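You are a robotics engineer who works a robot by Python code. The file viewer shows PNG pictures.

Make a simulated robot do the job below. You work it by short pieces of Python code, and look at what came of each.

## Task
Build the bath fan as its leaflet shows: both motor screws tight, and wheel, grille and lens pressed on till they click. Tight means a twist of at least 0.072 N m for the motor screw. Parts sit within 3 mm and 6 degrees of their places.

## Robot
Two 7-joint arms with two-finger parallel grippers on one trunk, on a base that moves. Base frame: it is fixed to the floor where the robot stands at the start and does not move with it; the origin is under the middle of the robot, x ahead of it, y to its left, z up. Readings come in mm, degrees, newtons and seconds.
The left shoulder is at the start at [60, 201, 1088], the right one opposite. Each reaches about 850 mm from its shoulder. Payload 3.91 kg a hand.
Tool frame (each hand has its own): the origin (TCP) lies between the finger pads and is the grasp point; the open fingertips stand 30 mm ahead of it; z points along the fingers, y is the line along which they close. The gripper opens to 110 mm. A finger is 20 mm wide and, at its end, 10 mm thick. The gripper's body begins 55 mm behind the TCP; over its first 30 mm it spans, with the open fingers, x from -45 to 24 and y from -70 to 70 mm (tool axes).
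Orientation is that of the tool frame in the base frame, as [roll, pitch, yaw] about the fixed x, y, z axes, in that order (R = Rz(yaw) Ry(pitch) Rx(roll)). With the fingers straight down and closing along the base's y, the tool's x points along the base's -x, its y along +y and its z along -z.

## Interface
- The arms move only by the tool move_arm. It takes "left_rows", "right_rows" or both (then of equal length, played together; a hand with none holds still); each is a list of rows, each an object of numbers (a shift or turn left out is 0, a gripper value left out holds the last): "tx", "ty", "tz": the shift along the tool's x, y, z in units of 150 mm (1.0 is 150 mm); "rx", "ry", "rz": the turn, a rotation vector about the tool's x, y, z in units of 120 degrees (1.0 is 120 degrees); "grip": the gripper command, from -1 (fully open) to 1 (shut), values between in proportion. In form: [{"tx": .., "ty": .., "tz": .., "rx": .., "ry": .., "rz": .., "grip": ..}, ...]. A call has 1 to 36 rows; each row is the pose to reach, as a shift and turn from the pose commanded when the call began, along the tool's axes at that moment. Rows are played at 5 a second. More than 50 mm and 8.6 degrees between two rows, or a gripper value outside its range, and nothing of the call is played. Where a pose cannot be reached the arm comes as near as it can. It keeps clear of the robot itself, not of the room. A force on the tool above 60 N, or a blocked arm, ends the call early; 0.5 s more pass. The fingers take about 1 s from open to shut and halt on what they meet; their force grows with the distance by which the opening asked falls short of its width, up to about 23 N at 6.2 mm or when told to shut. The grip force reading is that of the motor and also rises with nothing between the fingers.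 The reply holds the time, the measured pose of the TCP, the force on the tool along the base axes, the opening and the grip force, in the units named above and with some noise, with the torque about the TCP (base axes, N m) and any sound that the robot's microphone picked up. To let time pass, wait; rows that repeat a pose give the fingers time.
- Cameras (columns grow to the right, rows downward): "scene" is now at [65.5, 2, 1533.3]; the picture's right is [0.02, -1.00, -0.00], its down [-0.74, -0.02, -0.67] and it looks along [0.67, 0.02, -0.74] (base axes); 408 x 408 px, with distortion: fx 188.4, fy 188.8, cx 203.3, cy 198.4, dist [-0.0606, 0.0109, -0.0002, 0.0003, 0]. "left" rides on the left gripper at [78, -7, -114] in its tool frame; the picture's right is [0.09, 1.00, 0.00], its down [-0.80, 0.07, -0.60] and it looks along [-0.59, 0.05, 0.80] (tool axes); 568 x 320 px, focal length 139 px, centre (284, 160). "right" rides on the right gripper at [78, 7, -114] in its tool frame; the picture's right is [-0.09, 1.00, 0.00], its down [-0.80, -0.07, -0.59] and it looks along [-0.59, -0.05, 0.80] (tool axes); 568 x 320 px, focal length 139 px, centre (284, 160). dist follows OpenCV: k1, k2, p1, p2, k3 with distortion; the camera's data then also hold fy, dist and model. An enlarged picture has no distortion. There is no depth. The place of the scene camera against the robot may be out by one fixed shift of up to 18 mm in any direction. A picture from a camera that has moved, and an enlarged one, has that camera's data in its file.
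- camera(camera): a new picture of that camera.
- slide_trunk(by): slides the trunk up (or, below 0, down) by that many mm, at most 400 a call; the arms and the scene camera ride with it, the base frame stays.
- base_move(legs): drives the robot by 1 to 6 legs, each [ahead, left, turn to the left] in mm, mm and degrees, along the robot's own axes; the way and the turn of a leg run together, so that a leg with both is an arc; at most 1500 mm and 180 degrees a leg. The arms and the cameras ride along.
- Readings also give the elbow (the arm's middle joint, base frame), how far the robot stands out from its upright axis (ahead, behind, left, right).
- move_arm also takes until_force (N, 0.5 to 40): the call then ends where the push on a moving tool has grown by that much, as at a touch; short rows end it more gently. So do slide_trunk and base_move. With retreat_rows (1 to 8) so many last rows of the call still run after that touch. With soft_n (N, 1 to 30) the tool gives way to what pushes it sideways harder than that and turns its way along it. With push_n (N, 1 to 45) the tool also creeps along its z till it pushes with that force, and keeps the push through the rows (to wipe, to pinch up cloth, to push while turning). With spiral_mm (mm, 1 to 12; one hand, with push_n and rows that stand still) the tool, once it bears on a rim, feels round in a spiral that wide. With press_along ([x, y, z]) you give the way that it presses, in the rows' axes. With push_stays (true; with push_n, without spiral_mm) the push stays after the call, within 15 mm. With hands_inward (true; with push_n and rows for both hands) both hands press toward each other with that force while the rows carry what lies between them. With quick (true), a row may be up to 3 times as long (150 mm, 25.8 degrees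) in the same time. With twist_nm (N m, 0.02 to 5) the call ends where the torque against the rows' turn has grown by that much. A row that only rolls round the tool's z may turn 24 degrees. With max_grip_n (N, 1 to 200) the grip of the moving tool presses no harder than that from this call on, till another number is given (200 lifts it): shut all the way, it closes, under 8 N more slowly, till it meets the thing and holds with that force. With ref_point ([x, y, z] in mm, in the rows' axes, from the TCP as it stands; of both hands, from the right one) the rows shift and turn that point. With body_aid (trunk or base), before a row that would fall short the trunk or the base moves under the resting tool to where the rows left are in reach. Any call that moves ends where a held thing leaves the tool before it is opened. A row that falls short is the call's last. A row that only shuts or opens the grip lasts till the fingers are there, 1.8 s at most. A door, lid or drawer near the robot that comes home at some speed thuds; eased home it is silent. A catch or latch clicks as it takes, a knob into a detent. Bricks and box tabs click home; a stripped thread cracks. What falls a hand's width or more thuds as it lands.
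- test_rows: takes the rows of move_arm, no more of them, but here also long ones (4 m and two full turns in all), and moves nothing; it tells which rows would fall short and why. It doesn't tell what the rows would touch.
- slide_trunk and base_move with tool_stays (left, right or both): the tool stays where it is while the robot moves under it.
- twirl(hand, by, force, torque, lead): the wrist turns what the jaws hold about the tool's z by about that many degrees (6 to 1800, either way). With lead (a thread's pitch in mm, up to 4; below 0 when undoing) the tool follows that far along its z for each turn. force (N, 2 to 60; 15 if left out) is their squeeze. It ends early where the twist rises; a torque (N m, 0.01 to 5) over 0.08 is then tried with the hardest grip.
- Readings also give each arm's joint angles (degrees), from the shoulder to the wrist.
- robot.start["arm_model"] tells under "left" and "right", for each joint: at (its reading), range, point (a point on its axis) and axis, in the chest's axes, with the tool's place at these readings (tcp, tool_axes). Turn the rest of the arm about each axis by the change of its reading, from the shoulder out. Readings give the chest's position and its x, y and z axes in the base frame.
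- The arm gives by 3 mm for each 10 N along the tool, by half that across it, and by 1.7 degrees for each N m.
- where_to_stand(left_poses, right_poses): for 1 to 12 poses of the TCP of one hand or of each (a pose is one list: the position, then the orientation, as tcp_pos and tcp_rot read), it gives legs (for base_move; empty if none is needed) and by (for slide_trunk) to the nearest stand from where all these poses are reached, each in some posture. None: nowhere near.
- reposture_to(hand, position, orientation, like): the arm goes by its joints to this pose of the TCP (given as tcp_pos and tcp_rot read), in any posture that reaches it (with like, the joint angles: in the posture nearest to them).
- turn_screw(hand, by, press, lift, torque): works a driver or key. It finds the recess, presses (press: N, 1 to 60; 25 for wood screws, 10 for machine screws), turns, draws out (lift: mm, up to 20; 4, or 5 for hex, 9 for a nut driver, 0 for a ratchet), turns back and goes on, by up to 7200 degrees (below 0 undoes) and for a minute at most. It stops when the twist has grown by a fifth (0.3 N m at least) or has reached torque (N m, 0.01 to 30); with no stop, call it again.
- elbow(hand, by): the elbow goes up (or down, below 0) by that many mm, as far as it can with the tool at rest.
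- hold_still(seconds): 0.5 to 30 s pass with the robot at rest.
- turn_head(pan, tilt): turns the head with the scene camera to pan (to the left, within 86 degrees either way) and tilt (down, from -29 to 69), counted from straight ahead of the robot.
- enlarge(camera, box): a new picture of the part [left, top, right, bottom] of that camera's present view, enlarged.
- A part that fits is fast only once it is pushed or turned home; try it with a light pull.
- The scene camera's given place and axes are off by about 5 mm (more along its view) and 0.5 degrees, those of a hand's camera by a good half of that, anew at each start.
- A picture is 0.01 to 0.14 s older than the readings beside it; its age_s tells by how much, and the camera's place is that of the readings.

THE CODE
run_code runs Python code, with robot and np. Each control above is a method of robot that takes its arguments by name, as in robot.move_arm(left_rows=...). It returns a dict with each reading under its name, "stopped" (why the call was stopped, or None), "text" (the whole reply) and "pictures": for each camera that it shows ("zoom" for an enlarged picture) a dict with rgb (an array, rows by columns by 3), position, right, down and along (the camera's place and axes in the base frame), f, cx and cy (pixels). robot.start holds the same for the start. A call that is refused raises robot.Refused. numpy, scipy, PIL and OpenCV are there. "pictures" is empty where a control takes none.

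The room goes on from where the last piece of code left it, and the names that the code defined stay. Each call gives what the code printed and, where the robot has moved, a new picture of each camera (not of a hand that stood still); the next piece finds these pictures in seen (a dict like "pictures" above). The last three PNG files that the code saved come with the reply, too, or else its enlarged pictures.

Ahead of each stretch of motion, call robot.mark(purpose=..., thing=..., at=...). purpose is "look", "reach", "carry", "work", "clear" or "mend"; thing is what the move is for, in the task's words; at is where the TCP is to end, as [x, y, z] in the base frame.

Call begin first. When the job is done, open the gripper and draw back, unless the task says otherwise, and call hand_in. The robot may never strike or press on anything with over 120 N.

Request:
begin()

```text
The code runs in /workdir/runs/start0.
time_s: 0.0
left_tcp_pos: [414.3, 161.8, 1128.6]
left_tcp_rot: [-179.9, -0.1, 180.0]
left_force: [-0.2, 0.2, 0.0]
left_moment: [0.02, -0.02, -0.02]
left_opening: 109.9
left_grip_force: 0.0
left_joint angles: [-20.4, 13.9, -1.9, 96.8, -19.1, 76.7, 24.2]
left_elbow: [134.1, 285.9, 1404.3]
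right_tcp_pos: [398.7, -200.1, 1204.5]
right_tcp_rot: [180.0, 0.0, 179.8]
right_force: [-0.2, -0.4, 0.3]
right_moment: [0.02, 0.03, -0.02]
right_opening: 110.2
right_grip_force: 0.0
right_joint angles: [-4.4, 7.7, 15.9, 88.5, -20.9, 91.2, 21.3]
right_elbow: [102.5, -314.2, 1404.5]
trunk travel left (down, up): [-532.0, 58.0]
robot x, y, heading: [-0.1, -0.6, -0.2]
stands out: [464.0, 287.0, 357.0, 386.0]
chest position: [1.2, -0.4, 1087.2]
chest axes: [[1.0, 0.0, -0.0014], [0.0, 1.0, 0.0001], [0.0014, -0.0001, 1.0]]
head pan, tilt: [1.3, 47.8]
at 0 s; pictures: scene, right, left
```

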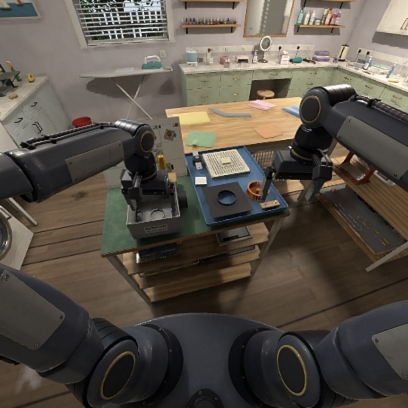

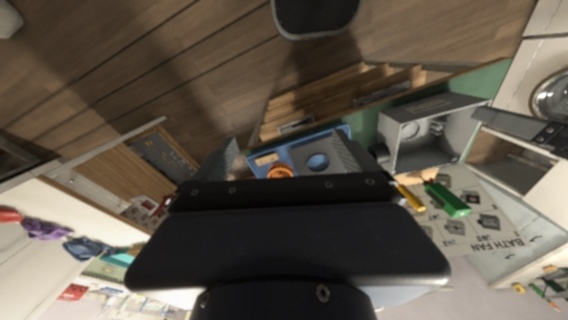

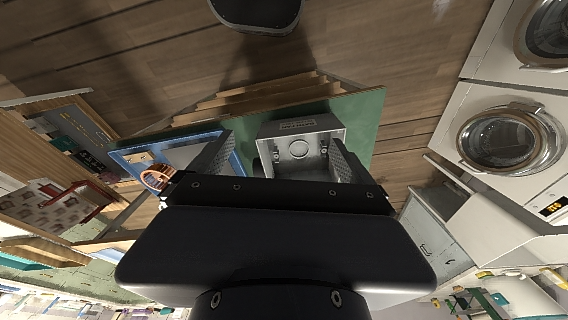

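```python
import json
print(robot.start.keys())
print(robot.start['arm_model'])
p=robot.start['pictures']
for k,v in p.items():
    print(k,{a:(b if a!='rgb' else b.shape) for a,b in v.items()})
r=robot.enlarge(camera='scene',box=[90,100,300,270])
print({a:(b if a!='rgb' else b.shape) for a,b in r['pictures']['zoom'].items()})
r=robot.enlarge(camera='scene',box=[180,135,290,235])
r=robot.enlarge(camera='scene',box=[110,110,200,200])
```

```text
dict_keys(['stopped', 'text', 'time_s', 'left_tcp_pos', 'left_tcp_rot', 'left_force', 'left_moment', 'left_opening', 'left_grip_force', 'left_joint angles', 'left_elbow', 'right_tcp_pos', 'right_tcp_rot', 'right_force', 'right_moment', 'right_opening', 'right_grip_force', 'right_joint angles', 'right_elbow', 'trunk travel left (down, up)', 'robot x, y, heading', 'stands out', 'chest position', 'chest axes', 'head pan, tilt', 'pictures', 'arm_model'])
{'left': {'at': [-20.43, 13.9, -1.89, 96.76, -19.06, 76.68, 24.19], 'range': [[-129.0, 129.0], [-84.0, 118.0], [-147.0, 147.0], [2.0, 152.0], [-164.0, 164.0], [-115.0, 115.0], [-172.0, 172.0]], 'point': [[58.7, 146.3, -150.9], [58.4, 201.5, 0.3], [81.1, 227.3, 95.7], [134.1, 287.4, 318.3], [222.7, 247.6, 295.5], [411.2, 163.0, 247.0], [411.3, 163.0, 177.0]], 'axis': [[-0.0013, 0.343, 0.9393], [0.3495, 0.8803, -0.3209], [-0.2238, -0.2542, -0.9409], [0.3193, 0.893, -0.3172], [-0.8881, 0.3987, 0.2286], [0.4097, 0.9122, 0.0007], [-0.002, 0.0001, 1.0]], 'slides': [False, False, False, False, False, False, False], 'tcp': [411.6, 163.0, 42.0], 'tool_axes': [[-1.0, 0.0, -0.002], [0.0, 1.0, -0.0001], [0.002, -0.0001, -1.0]]}, 'right': {'at': [-4.38, 7.73, 15.95, 88.51, -20.86, 91.19, 21.27], 'range': [[-129.0, 129.0], [-84.0, 118.0], [-147.0, 147.0], [2.0, 152.0], [-164.0, 164.0], [-115.0, 115.0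], [-172.0, 172.0]], 'point': [[58.7, -146.1, -150.9], [58.4, -201.3, 0.3], [71.9, -234.8, 95.1], [103.3, -312.8, 316.2], [196.4, -276.8, 318.5], [394.2, -200.1, 323.4], [394.3, -200.1, 253.4]], 'axis': [[0.0013, 0.3428, -0.9394], [-0.0768, 0.9367, 0.3417], [0.1328, -0.33, 0.9346], [-0.3454, 0.8684, 0.3558], [0.9322, 0.3613, 0.023], [-0.3614, 0.9324, -0.0003], [0.0022, 0.0005, -1.0]], 'slides': [False, False, False, False, False, False, False], 'tcp': [394.6, -200.0, 118.4], 'tool_axes': [[-1.0, 0.0015, -0.0022], [0.0015, 1.0, 0.0005], [0.0022, 0.0005, -1.0]]}}
scene {'position': array([  65.5,    2. , 1533.3]), 'right': array([ 2.340e-02, -9.997e-01, -1.000e-04]), 'down': array([-0.742 , -0.0172, -0.6702]), 'along': array([ 0.67  ,  0.0158, -0.7422]), 'f': 188.4, 'cx': 203.3, 'cy': 198.4, 'fy': 188.8, 'dist': array([-0.0606,  0.0109, -0.0002,  0.0003,  0.    ]), 'model': 'radial', 'age_s': 0.105, 'rgb': (408, 408, 3)}
right {'position': array([ 319.8, -193.7, 1317.4]), 'right': array([0.0898, 0.996 , 0.0022]), 'down': array([ 0.8017, -0.0735,  0.5933]), 'along': array([ 0.5911, -0.0516, -0.805 ]), 'f': 139.2, 'cx': 284.0, 'cy': 160.0, 'age_s': 0.092, 'rgb': (320, 568, 3)}
left {'position': array([ 337. ,  155.8, 1242.9]), 'right': array([-8.700e-02,  9.962e-01,  1.000e-04]), 'down': array([0.8011, 0.0699, 0.5945]), 'along': array([ 0.5922,  0.0518, -0.8041]), 'f': 139.2, 'cx': 284.0, 'cy': 160.0, 'age_s': 0.113, 'rgb': (320, 568, 3)}
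{'position': array([  65.5,    2. , 1533.3]), 'right': array([ 2.340e-02, -9.997e-01, -1.000e-04]), 'down': array([-0.742 , -0.0172, -0.6702]), 'along': array([ 0.67  ,  0.0158, -0.7422]), 'f': 353.7, 'cx': 220.7, 'cy': 230.4, 'age_s': 0.105, 'rgb': (408, 408, 3)}
at 0 s; pictures: 002_zoom.png, 003_zoom.png, 004_zoom.png
```

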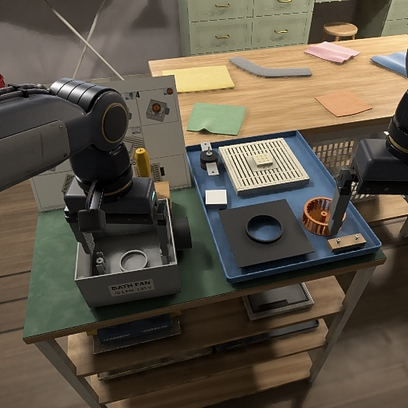

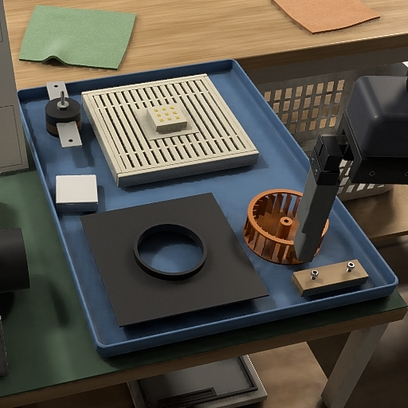

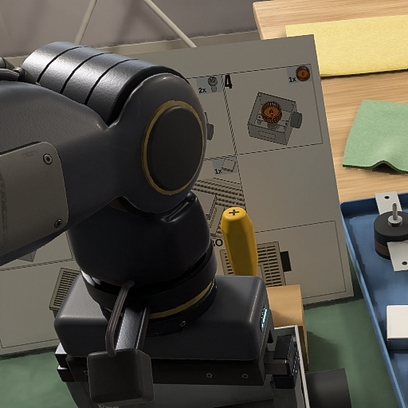

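```python
from PIL import Image
import cv2
def zoom(cam,box,name=None,rot=False,scale=1):
    r=robot.enlarge(camera=cam,box=[int(b) for b in box]); z=r['pictures']['zoom']
    if name:
        im=Image.fromarray(z['rgb'])
        if rot: im=im.rotate(180)
        if scale!=1: im=im.resize((int(im.width*scale),int(im.height*scale)),Image.LANCZOS)
        im.save(name)
    return z
z=zoom('right',[380,150,550,280],'a.png',True,2); print(z['rgb'].shape)
z=zoom('right',[350,70,510,190],'b.png',True,2)
z=zoom('left',[230,100,370,190],'c.png',True,2)
```

```text
(320, 568, 3)
at 0 s; pictures: a.png, b.png, c.png
```

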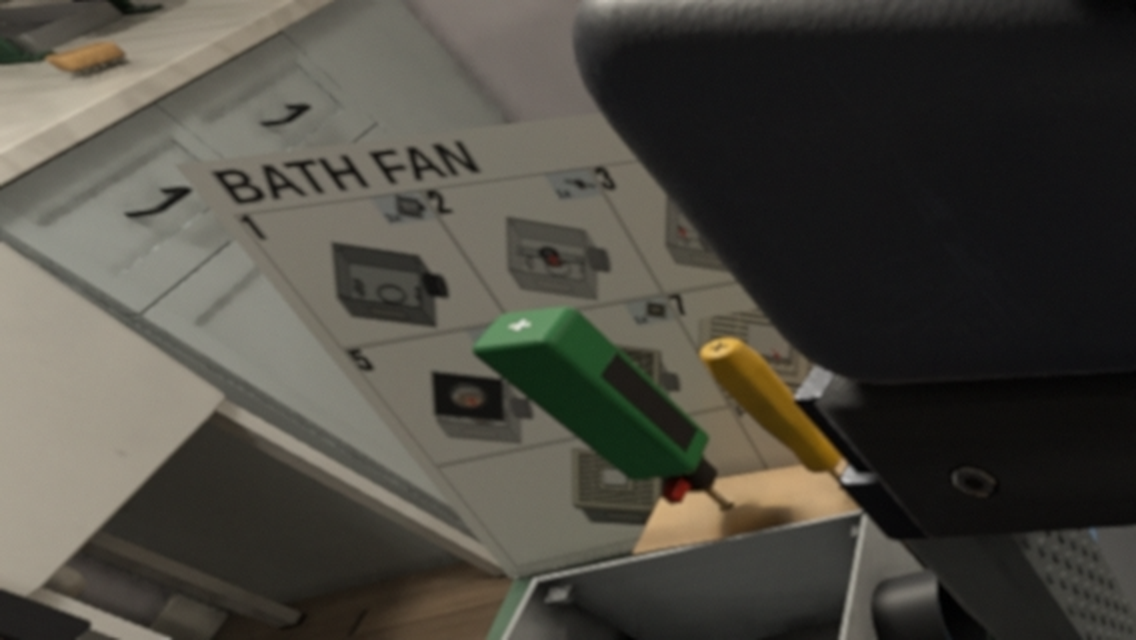

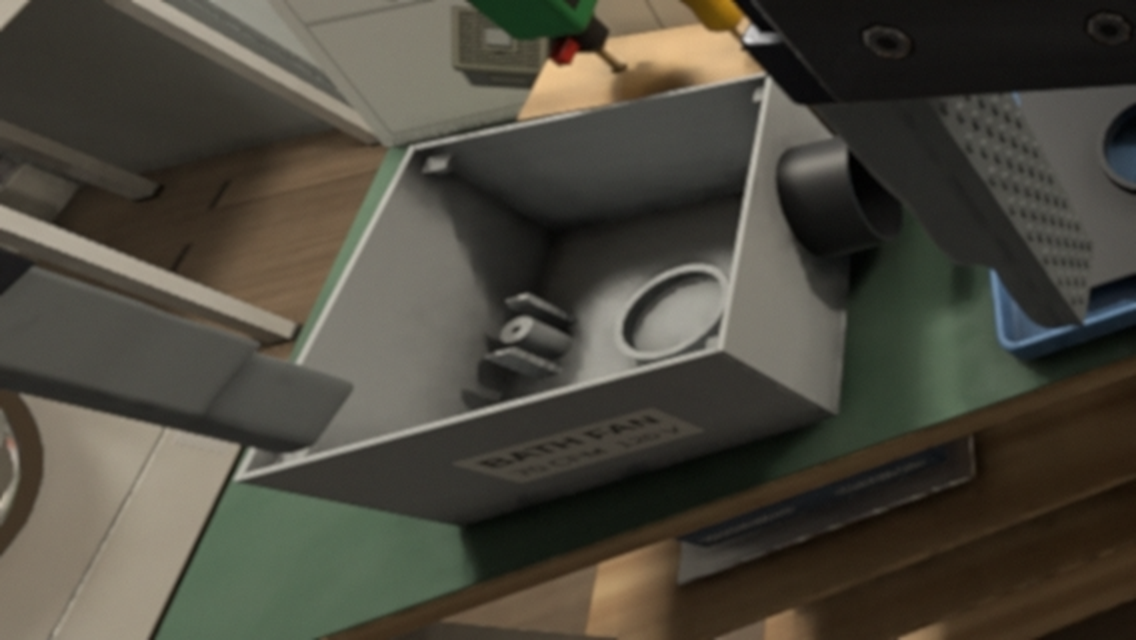

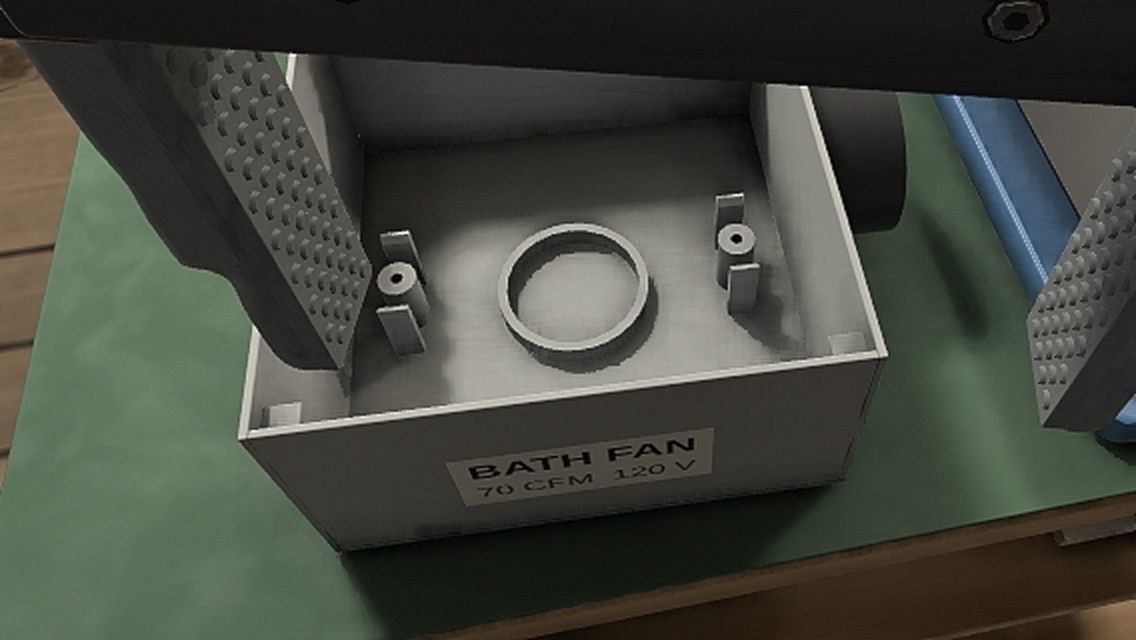

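```python
Z={}
def zs(key,cam,cx,cy,w,name=None,rot=False,scale=2):
    h=w if cam=='scene' else w*320/568
    Z[key]=zoom(cam,[cx-w/2,cy-h/2,cx+w/2,cy+h/2],name,rot,scale); return Z[key]
zs('s_motor','scene',210,170,68,'a.png',scale=2.5)
zs('s_wheel','scene',260,195,68,'b.png',scale=2.5)
zs('s_hous','scene',155,210,68,'c.png',scale=2.5)
```

```text
at 0 s; pictures: a.png, b.png, c.png
```

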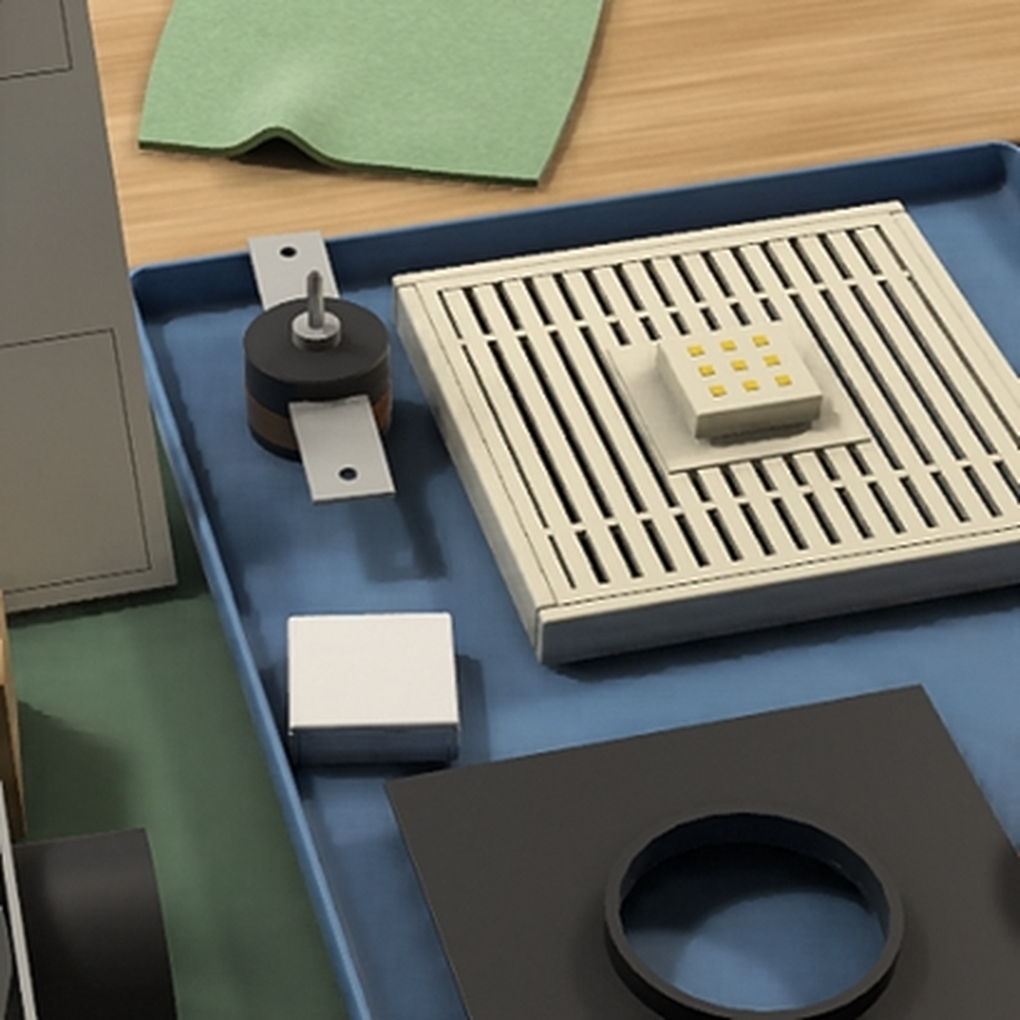

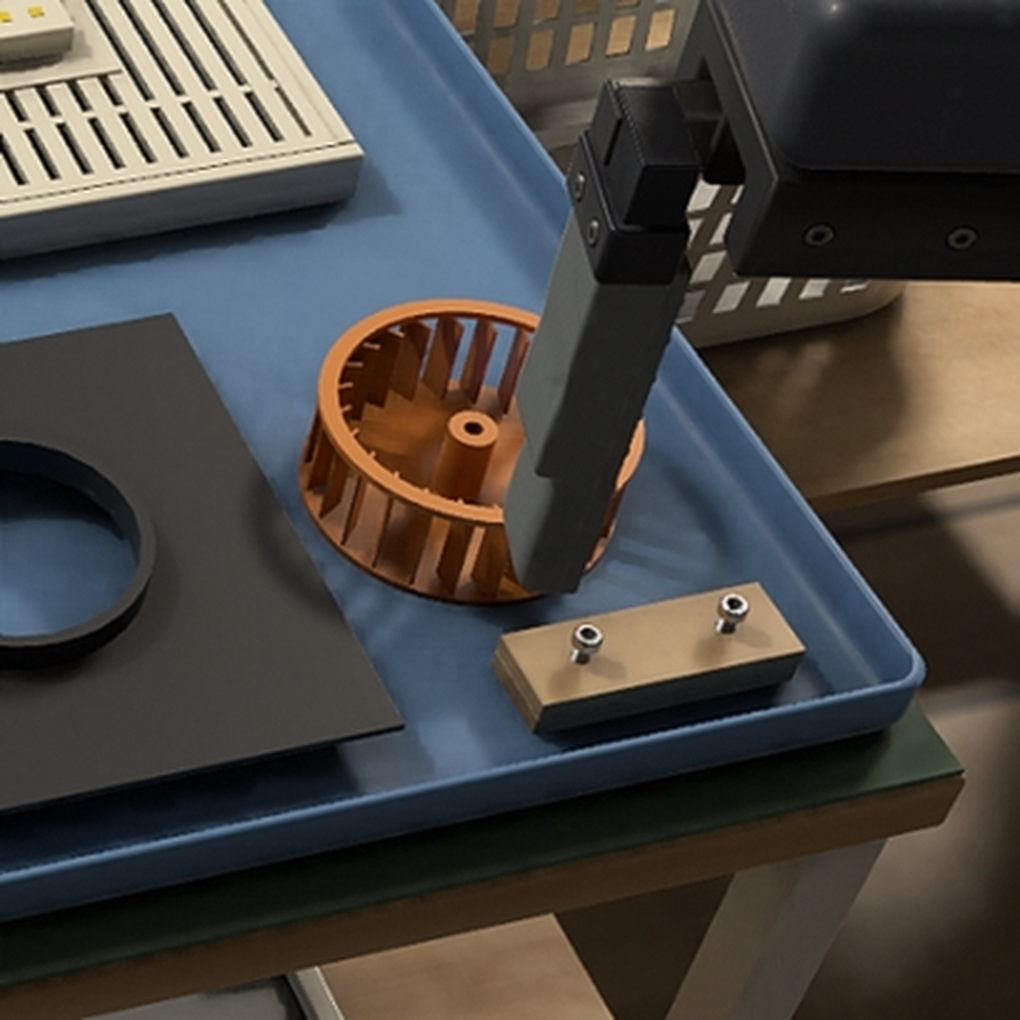

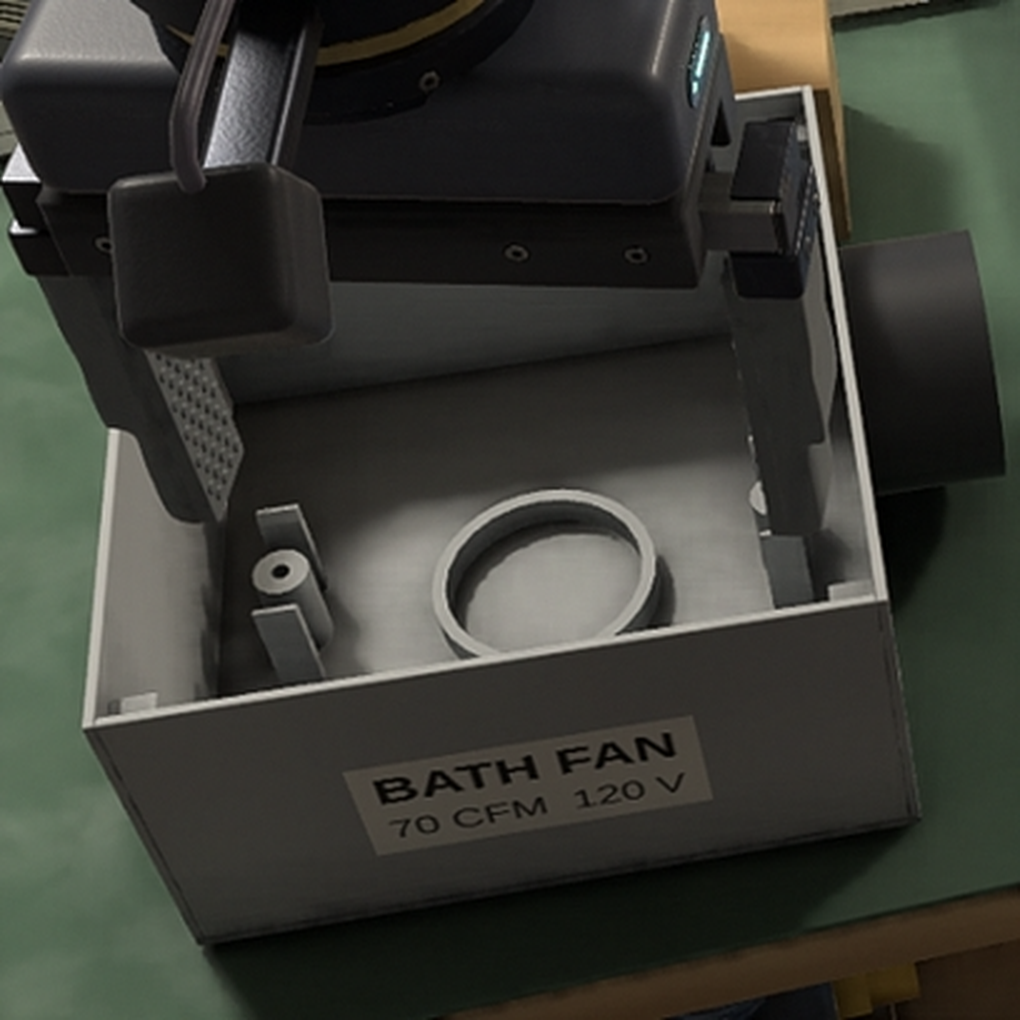

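```python
from scipy.spatial.transform import Rotation as Rot
def ray(c,u,v):
    d=c['along']+c['right']*(u-c['cx'])/c['f']+c['down']*(v-c['cy'])/c.get('fy',c['f'])
    return np.array(c['position'],float),d/np.linalg.norm(d)
def proj(c,P):
    d=np.array(P,float)-c['position']; z=d@c['along']
    return np.array([c['cx']+c['f']*(d@c['right'])/z, c['cy']+c.get('fy',c['f'])*(d@c['down'])/z]).T
def atz(c,u,v,z):
    o,d=ray(c,u,v); return o+d*(z-o[2])/d[2]
def tri(*obs):
    A=np.zeros((3,3));b=np.zeros(3);R=[]
    for c,u,v in obs:
        o,d=ray(c,u,v);M=np.eye(3)-np.outer(d,d);A+=M;b+=M@o;R.append((o,M))
    P=np.linalg.solve(A,b)
    return P.round(1),[round(float(np.linalg.norm(M@(P-o))),1) for o,M in R]
SC={}
def zs(key,cam,cx,cy,w,name=None,rot=None,scale=None):
    h=w if cam=='scene' else w*320/568
    if rot is None: rot=cam!='scene'
    if scale is None: scale=2.5 if cam=='scene' else 2
    W,H=(408,408) if cam=='scene' else (568,320)
    cx=min(max(cx,w/2),W-w/2); cy=min(max(cy,h/2),H-h/2)
    Z[key]=zoom(cam,[round(cx-w/2),round(cy-h/2),round(cx+w/2),round(cy+h/2)],name,rot,scale); SC[key]=(rot,scale); return Z[key]
for k in ['s_motor','s_wheel','s_hous']: SC[k]=(False,2.5)
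def ob(key,u,v):
    rot,s=SC[key]; c=Z[key]; H,W=c['rgb'].shape[:2]
    u=u/s; v=v/s
    if rot: u=W-u; v=H-v
    return (c,u,v)
zs('l_hous','left',300,150,110,'a.png')
zs('l_tray','left',165,165,130,'b.png')
zs('r_tray','right',295,155,110,'c.png')
for k in Z: print(k,Z[k]['f'],Z[k]['cx'],Z[k]['cy'],Z[k]['along'])
```

```text
s_motor 1120.3 163.5 374.2 [ 0.67    0.0158 -0.7422]
s_wheel 1107.3 -133.8 224.2 [ 0.67    0.0158 -0.7422]
s_hous 1110.1 492.1 134.5 [ 0.67    0.0158 -0.7422]
l_hous 718.3 201.4 211.6 [ 0.5922  0.0518 -0.8041]
l_tray 601.8 798.6 138.4 [ 0.5922  0.0518 -0.8041]
r_tray 718.3 227.2 185.8 [ 0.5911 -0.0516 -0.805 ]
at 0 s; pictures: a.png, b.png, c.png
```

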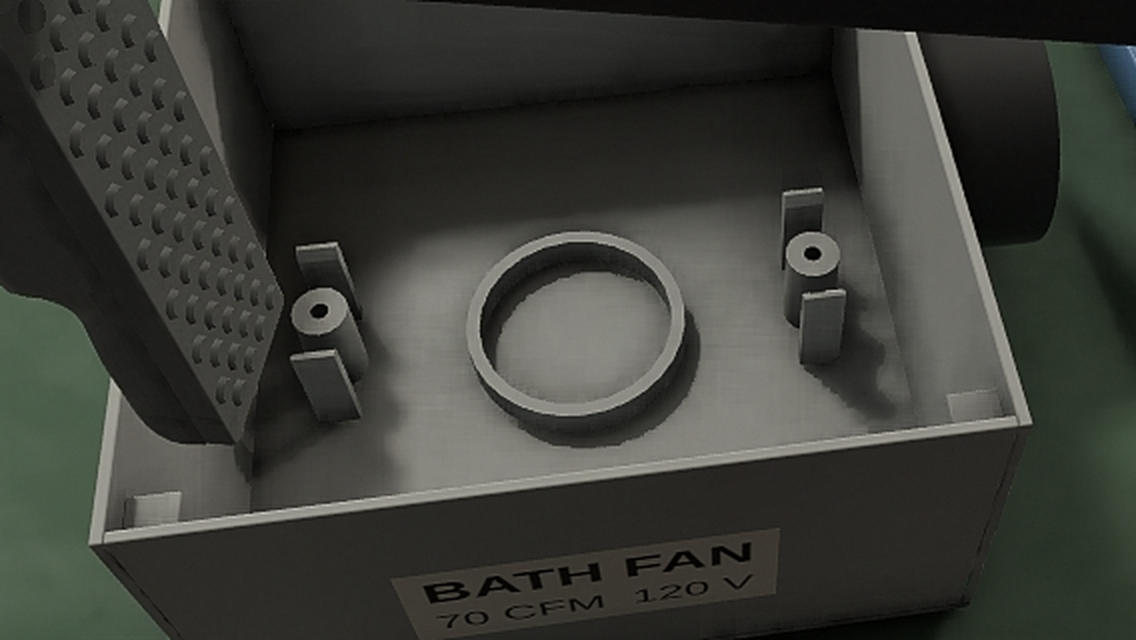

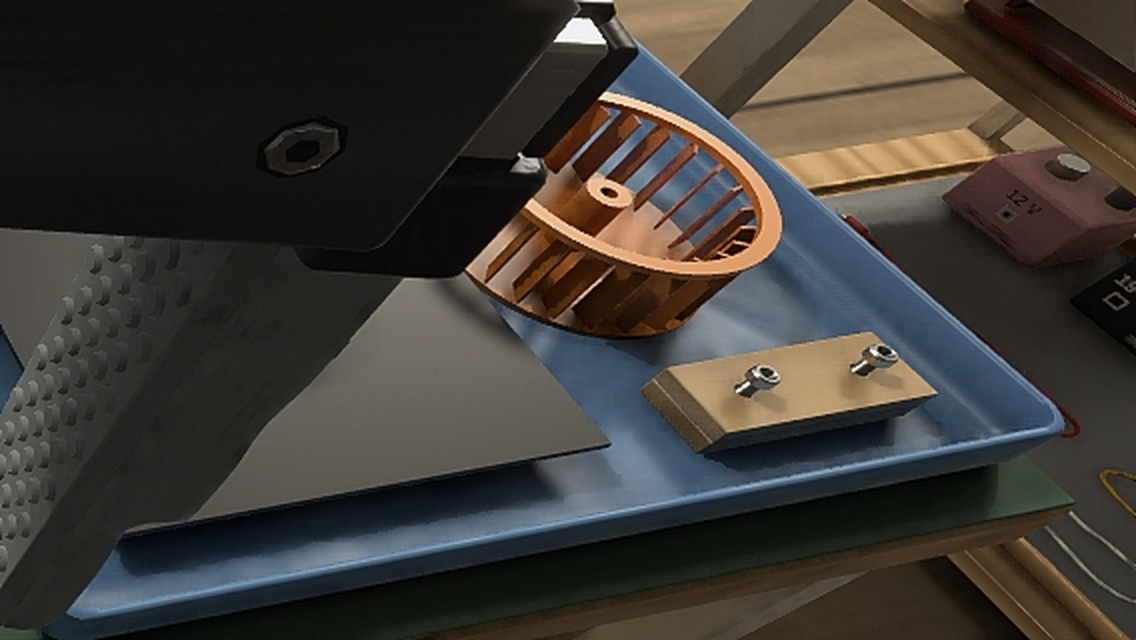

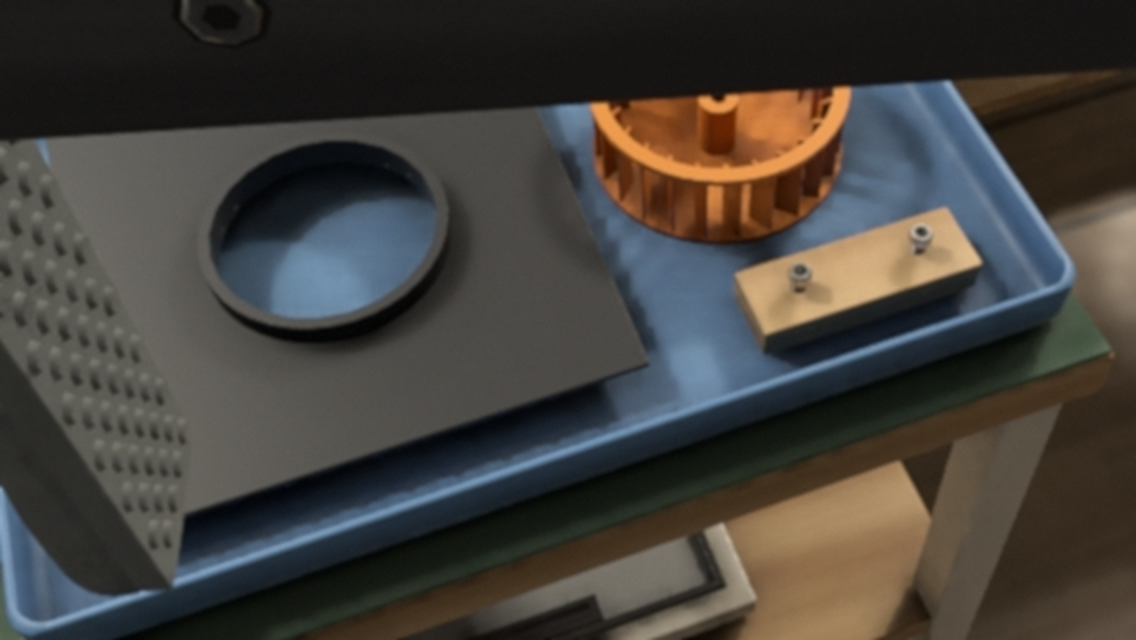

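```python
def T3(name,*o):
    print(name,tri(*o), [tri(a,b)[0] for i,a in enumerate(o) for b in o[i+1:]] if len(o)>2 else '')
T3('screw1',ob('s_wheel',588,635),ob('l_tray',767,375),ob('r_tray',800,271))
T3('screw2',ob('s_wheel',733,604),ob('l_tray',884,353),ob('r_tray',921,233))
T3('plate c',ob('s_wheel',404,724),ob('l_tray',611,444),ob('r_tray',649,364))
T3('hub',ob('s_wheel',473,428),ob('l_tray',609,192),ob('r_tray',717,97))
T3('table c',ob('s_wheel',964,772),ob('l_tray',1073,502),ob('r_tray',1113,353))
T3('boss L',ob('s_hous',280,571),ob('l_hous',319,311))
T3('hous FL',ob('s_hous',84,728),ob('l_hous',89,545))
T3('hous FR',ob('s_hous',888,600),ob('l_hous',1032,424))
T3('hous FR bottom',ob('s_hous',919,818),ob('l_hous',968,604))
```

```text
screw1 (array([ 629.2, -266.7,  887.3]), [4.2, 2.6, 2.1]) [array([ 632.3, -270.8,  882.9]), array([ 623.2, -265.1,  892.7]), array([ 629.4, -264.5,  889.9])]
screw2 (array([ 643.2, -314.7,  887. ]), [4.1, 2.9, 1.8]) [array([ 645.8, -318.5,  883.5]), array([ 638.1, -313. ,  891. ]), array([ 643.4, -312.4,  889.7])]
plate c (array([ 601. , -208. ,  876.4]), [3.9, 2.8, 1.8]) [array([ 604.7, -212.2,  871.2]), array([ 595.6, -207.2,  881.6]), array([ 601.4, -206.2,  878.9])]
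hub (array([ 714.4, -244.6,  892.3]), [5.0, 3.1, 2.2]) [array([ 718.8, -248.9,  887.2]), array([ 701. , -241.9,  904.1]), array([ 715.1, -242.6,  894.5])]
table c (array([ 604., -386.,  855.]), [4.1, 3.7, 1.7]) [array([ 606.2, -389.9,  851.9]), array([ 606.4, -388.7,  848.3]), array([ 603.8, -382.9,  858.7])]
boss L (array([576.5, 308.7, 851.5]), [2.3, 2.3]) 
hous FL (array([448.8, 298.8, 957.6]), [3.1, 3.1]) 
hous FR (array([499.8, 101.5, 948.2]), [1.0, 1.0]) 
hous FR bottom (array([498.4, 102.2, 843.6]), [0.3, 0.3])
at 0 s; pictures: none, as the robot has not moved
```

```python
zs('r_leaf','right',465,220,96,'a.png')
zs('s_leaf','scene',165,148,68,'b.png')
zs('r_drv','right',430,190,96,'c.png')
```

```text
at 0 s; pictures: a.png, b.png, c.png
```

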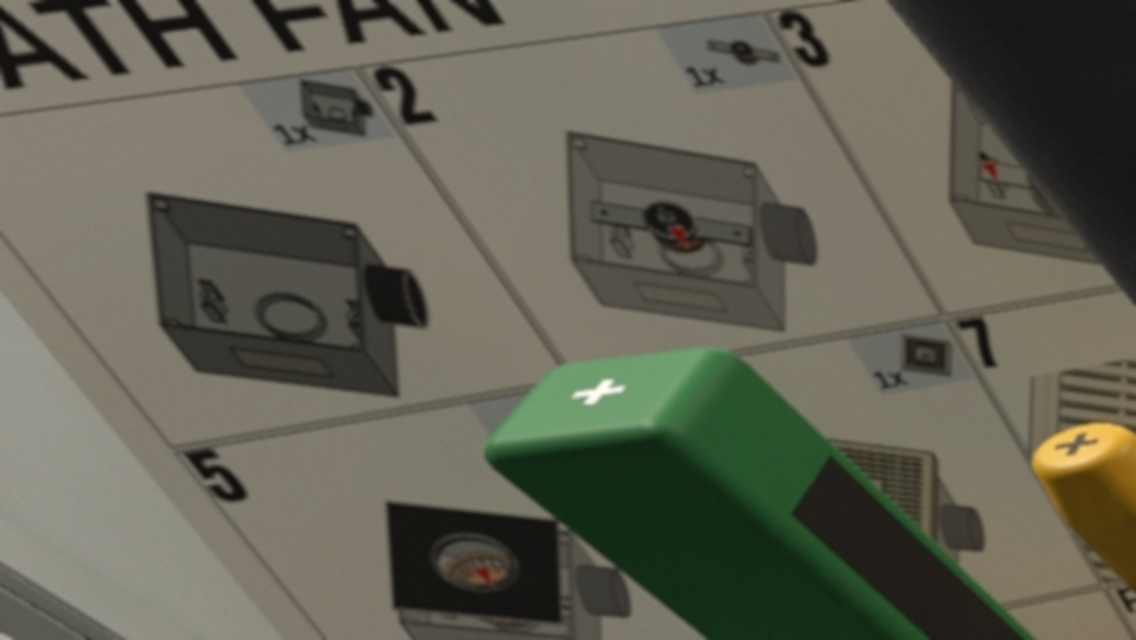

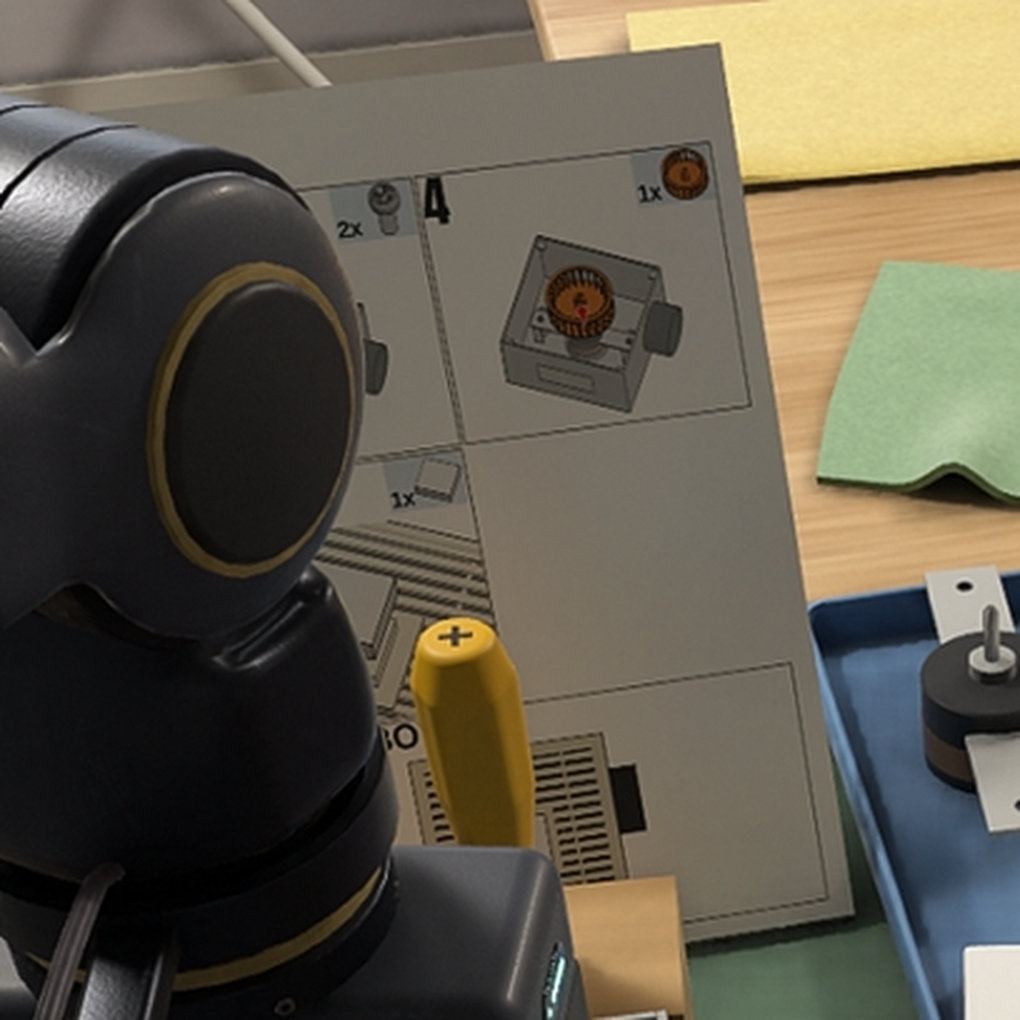

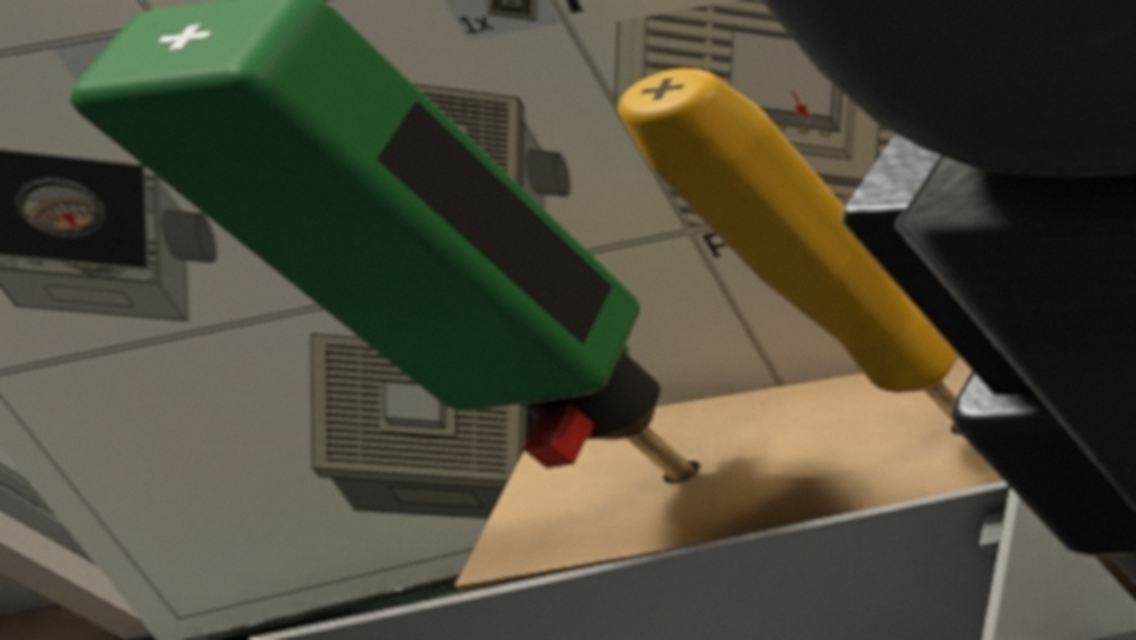

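```python
def sray(c,u,v):
    K=np.array([[c['f'],0,c['cx']],[0,c['fy'],c['cy']],[0,0,1]])
    x,y=cv2.undistortPoints(np.array([[[u,v]]],float),K,c['dist'])[0,0]
    d=c['along']+x*c['right']+y*c['down']; return c['position'],d/np.linalg.norm(d)
def satz(c,u,v,z):
    o,d=sray(c,u,v); return (o+d*(z-o[2])/d[2]).round(0)
S0=robot.start['pictures']['scene']
th=np.radians(14.5); U=np.array([np.cos(th),np.sin(th),0]); V=np.array([-np.sin(th),np.cos(th),0])
def uv(P): return np.array([P@U,P@V,P[2]]).round(1)
for n,(u,v,z) in dict(legL=(152,303,0),legR=(252,276,0),tabL=(101,250,858),tabR=(290,212,858),bench=(368,271,0)).items():
    P=satz(S0,u,v,z); print(n,P,uv(P))
for n,(k,u,v,z) in dict(motor=('s_motor',316,340,895),h1=('s_motor',288,252,888),h2=('s_motor',347,473,888),lens=('s_motor',372,670,880),grille=('s_motor',739,365,895),plate=('s_motor',755,915,890)).items():
    P=atz(*ob(k,u,v),z); print(n,P.round(0),uv(P))
T3('ytop',ob('s_leaf',455,636),ob('r_drv',661,89))
P=atz(*ob('r_drv',184,37),1070);print(P,uv(P))
P=atz(*ob('r_drv',681,471),915);print(P,uv(P))
zs('l_base','left',255,45,160,'a.png')
zs('s_under','scene',200,270,160,'b.png')
```

```text
legL [397. 391.   0.] [482.3 279.1   0. ]
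legR [ 616. -378.    0.] [ 501.7 -520.2    0. ]
tabL [392. 413. 858.] [482.9 301.7 858. ]
tabR [ 600. -383.  858.] [ 485. -521.  858.]
bench [  657. -1375.    -0.] [  291.8 -1495.7    -0. ]
motor [946.  58. 895.] [ 930.1 -180.7  895. ]
h1 [1014.   72.  888.] [ 999.3 -183.7  888. ]
h2 [875.  44. 888.] [ 857.8 -176.8  888. ]
lens [778.  31. 880.] [ 761.  -164.4  880. ]
grille [ 934. -102.  895.] [ 878.5 -332.4  895. ]
plate [657. -92. 890.] [ 613.4 -253.6  890. ]
ytop (array([ 735.7,  200.1, 1060.1]), [2.1, 2.1]) 
[ 759.35152128  323.74773834 1070.        ] [ 816.2  123.3 1070. ]
[749.29472412 311.58217661 915.        ] [803.4 114.  915. ]
at 0 s; pictures: a.png, b.png
```

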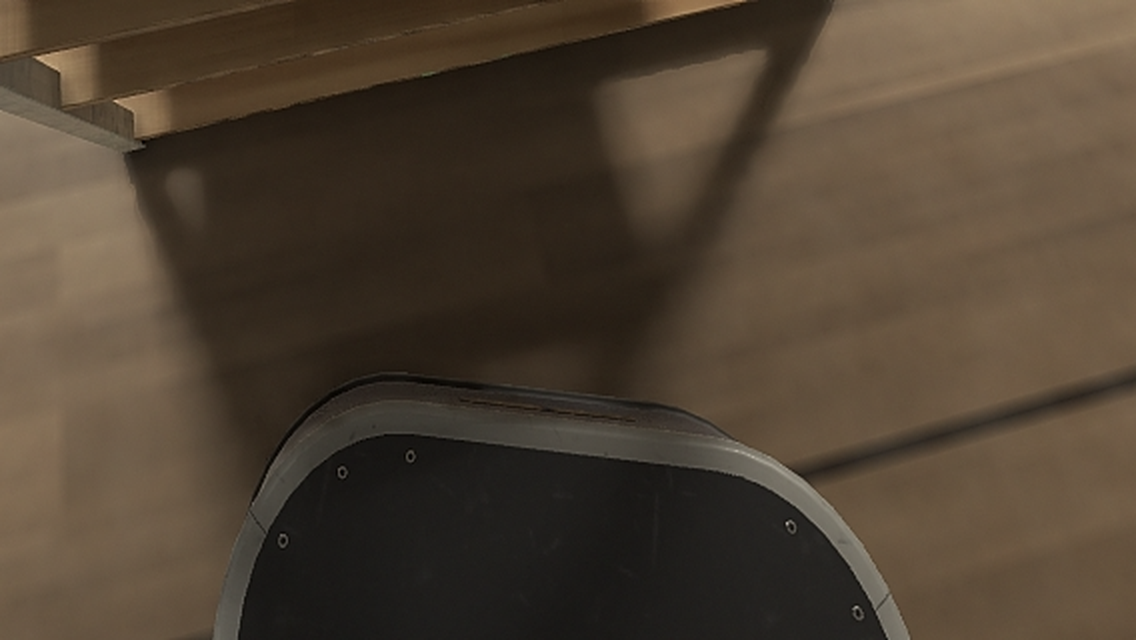

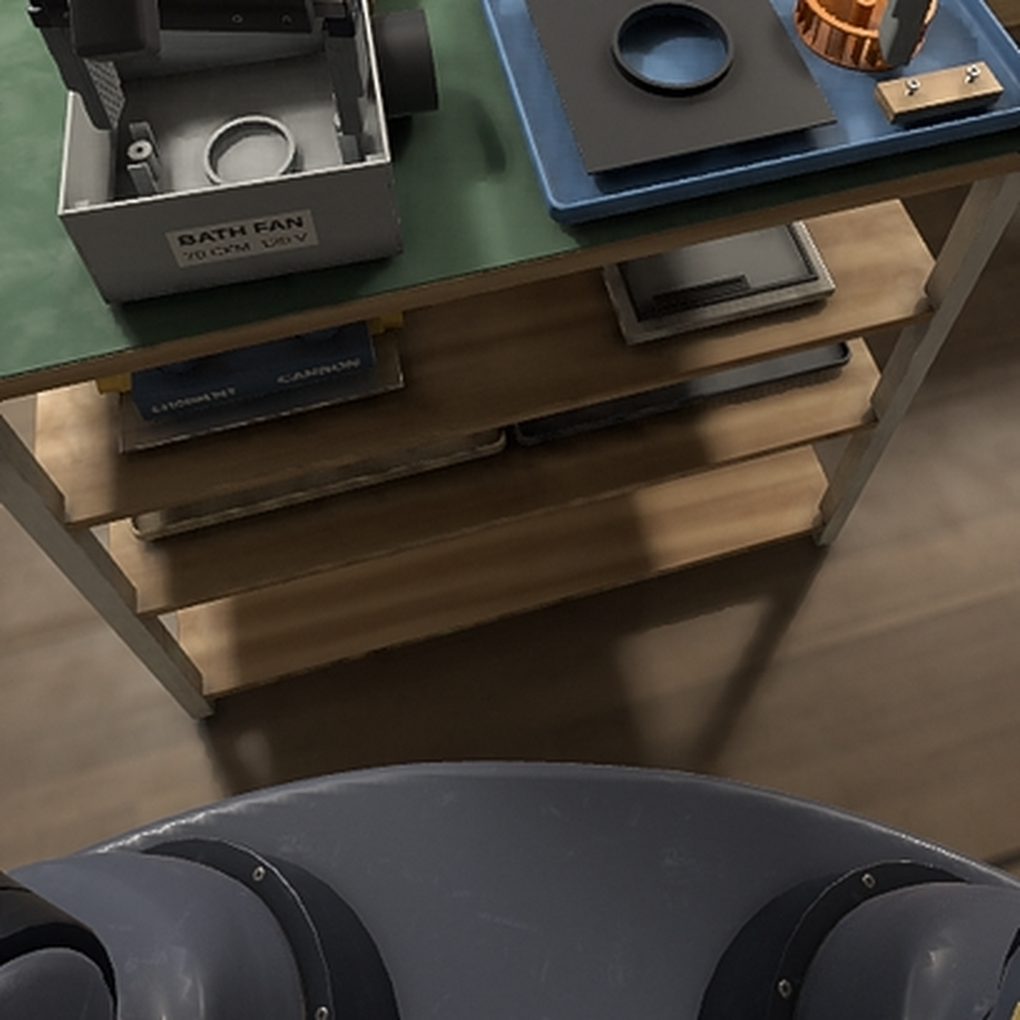

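```python
zs('r_base','right',315,45,160,'a.png')
print(robot.where_to_stand(right_poses=[[935,55,905,180,0,-168]]))
print(robot.where_to_stand(left_poses=[[935,55,905,180,0,-168]]))
print(robot.where_to_stand(right_poses=[[935,55,905,180,0,-168],[570,225,905,180,0,-75.5],[570,225,1030,180,0,-75.5],[930,-100,920,180,0,-165]]))
```

```text
{'stopped': None, 'text': 'legs: [[225.0, -150.0, 0.0], [0.0, 0.0, 90.0]]\nby: 0.0', 'legs': [[225.0, -150.0, 0.0], [0.0, 0.0, 90.0]], 'by': 0.0, 'pictures': {}}
{'stopped': None, 'text': 'legs: [[225.0, -150.0, 0.0], [0.0, 0.0, -60.0]]\nby: 0.0', 'legs': [[225.0, -150.0, 0.0], [0.0, 0.0, -60.0]], 'by': 0.0, 'pictures': {}}
{'stopped': None, 'text': 'legs: [[225.0, -150.0, 0.0], [0.0, 0.0, 90.0]]\nby: 0.0', 'legs': [[225.0, -150.0, 0.0], [0.0, 0.0, 90.0]], 'by': 0.0, 'pictures': {}}
at 0 s; pictures: scene, a.png
```

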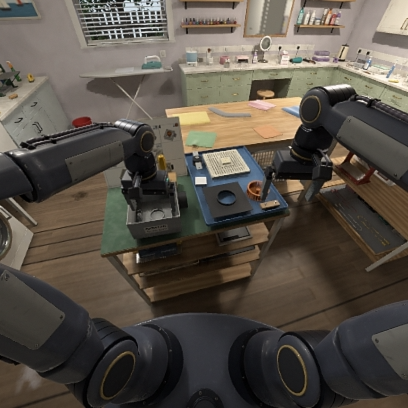

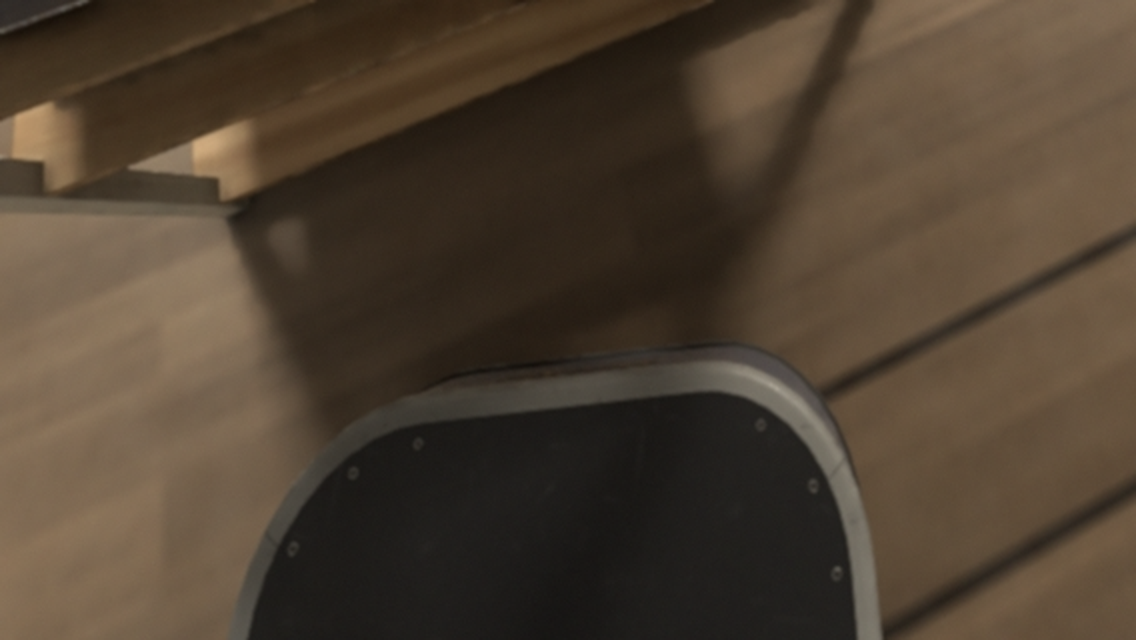

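```python
for a,b in [((410,457),(418,443)),((342,472),(353,473)),((283,540),(292,549)),((791,526),(761,424)),((858,612),(813,485))]:
    print(tri(ob('l_base',*a),ob('r_base',*b)))
print('leg',tri(ob('l_base',140,147),ob('r_base',243,209)))
for k,pts in dict(l_base=[(390,374),(330,392),(270,465),(230,560),(215,630),(600,400)],r_base=[(720,343),(780,360),(830,405),(865,510),(880,630)]).items():
    for p in pts: print(k,p,[atz(*ob(k,*p),z).round(0)[:2] for z in (60,150,230)])
AM=robot.start['arm_model']
def fk(hand,q):
    m=AM[hand]; R=np.eye(3); t=np.zeros(3); pts=[]
    for i in range(7):
        ax=np.array(m['axis'][i]);ax/=np.linalg.norm(ax);p=np.array(m['point'][i])
        pts.append(R@p+t)
        Ri=Rot.from_rotvec(ax*np.radians(q[i]-m['at'][i])).as_matrix()
        t=R@(p-Ri@p)+t; R=R@Ri
    return R@np.array(m['tcp'])+t, R@np.array(m['tool_axes']).T, np.array(pts)
for q4 in (2,10,20,30,40,60):
    q=list(AM['right']['at']);q[3]=q4;P=fk('right',q)[2];print(q4,np.linalg.norm(P[5]-P[1]))
```

```text
(array([212.2, 110. , 256.4]), [1.3, 1.3])
(array([199.6, 158.3, 255.2]), [1.0, 1.0])
(array([162.2, 196. , 257.9]), [0.9, 0.9])
(array([ 199.6, -159.1,  256.2]), [0.7, 0.7])
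(array([ 162. , -196.4,  258.9]), [0.6, 0.6])
leg (array([391.9, 395.3,   4.3]), [1.4, 1.4])
l_base (390, 374) [array([238., 122.]), array([246., 125.]), array([253., 127.])]
l_base (330, 392) [array([222., 175.]), array([230., 173.]), array([238., 172.])]
l_base (270, 465) [array([170., 221.]), array([183., 217.]), array([194., 212.])]
l_base (230, 560) [array([111., 247.]), array([128., 240.]), array([143., 233.])]
l_base (215, 630) [array([ 71., 252.]), array([ 91., 245.]), array([109., 238.])]
l_base (600, 400) [array([237., -66.]), array([245., -49.]), array([252., -34.])]
r_base (720, 343) [array([ 240., -117.]), array([ 245., -123.]), array([ 251., -128.])]
r_base (780, 360) [array([ 222., -174.]), array([ 229., -176.]), array([ 235., -177.])]
r_base (830, 405) [array([ 186., -219.]), array([ 195., -217.]), array([ 204., -215.])]
r_base (865, 510) [array([ 113., -242.]), array([ 128., -239.]), array([ 141., -236.])]
r_base (880, 630) [array([  39., -245.]), array([  59., -241.]), array([  77., -238.])]
2 649.9494523767073
10 647.584482387406
20 640.2016095100147
30 627.9546834003296
40 610.9374064986029
60 563.1485286968175
at 0 s; pictures: none, as the robot has not moved
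```

```python
def Rdown(h,tilt=0):
    # fingers down, hand facing heading h (camera behind); tilt>0 points the fingers forward
    return (Rot.from_euler('z',h,degrees=True)*Rot.from_euler('y',-tilt,degrees=True)*Rot.from_euler('xyz',[180,0,180],degrees=True)).as_matrix()
ST={'r':robot.start}
def pose(hand='right',r=None):
    r=r or ST['r']; return np.array(r[hand+'_tcp_pos'],float),Rot.from_euler('xyz',r[hand+'_tcp_rot'],degrees=True).as_matrix()
def row(p0,R0,p,R,g=None):
    t=R0.T@(np.array(p)-p0)/150; w=np.degrees(Rot.from_matrix(R0.T@R).as_rotvec())/120
    d=dict(tx=float(t[0]),ty=float(t[1]),tz=float(t[2]),rx=float(w[0]),ry=float(w[1]),rz=float(w[2]))
    if g is not None: d['grip']=float(g)
    return d
def W(u,v,z): return u*U+v*V+np.array([0,0,z])
hd=39.5; B=W(168,5,0); print(B)
Rb=Rot.from_euler('z',hd,degrees=True).as_matrix()
p0,R0=pose()
for n,(P,h) in dict(motor=(W(925,-180,912),11),motorhi=(W(925,-180,1000),11),hous=(W(607,70,912),104.5),drv=(W(808,117,1030),14.5),drvhi=(W(808,117,1140),14.5),screw=(W(544,-463,1060),14.5),screwb=(W(544,-463,1060),-30),boss=(W(607,140,1060),14.5),boss2=(W(607,0,1150),14.5),wheel=(W(631,-414,900),14.5),grille=(W(878,-332,920),14.5),plate=(W(613,-254,905),14.5)).items():
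    r=robot.test_rows(right_rows=[row(p0,R0,Rb.T@(P-B),Rb.T@Rdown(h))]); print(n,(Rb.T@(P-B)).round(0),r['text'])
```

```text
[161.39690356  46.90457888   0.        ]
motor [ 608. -488.  912.] every row is in reach
motorhi [ 608. -488. 1000.] every row is in reach
hous [ 425. -127.  912.] every row is in reach
drv [ 627. -169. 1030.] every row is in reach
drvhi [ 627. -169. 1140.] every row is in reach
screw [ 143. -583. 1060.] every row is in reach
screwb [ 143. -583. 1060.] every row is in reach
boss [ 455.  -63. 1060.] every row is in reach
boss2 [ 396. -190. 1150.] every row is in reach
wheel [ 243. -575.  900.] every row is in reach
grille [ 501. -605.  920.] every row is in reach
plate [ 294. -423.  905.] every row is in reach
at 0 s; pictures: scene
```

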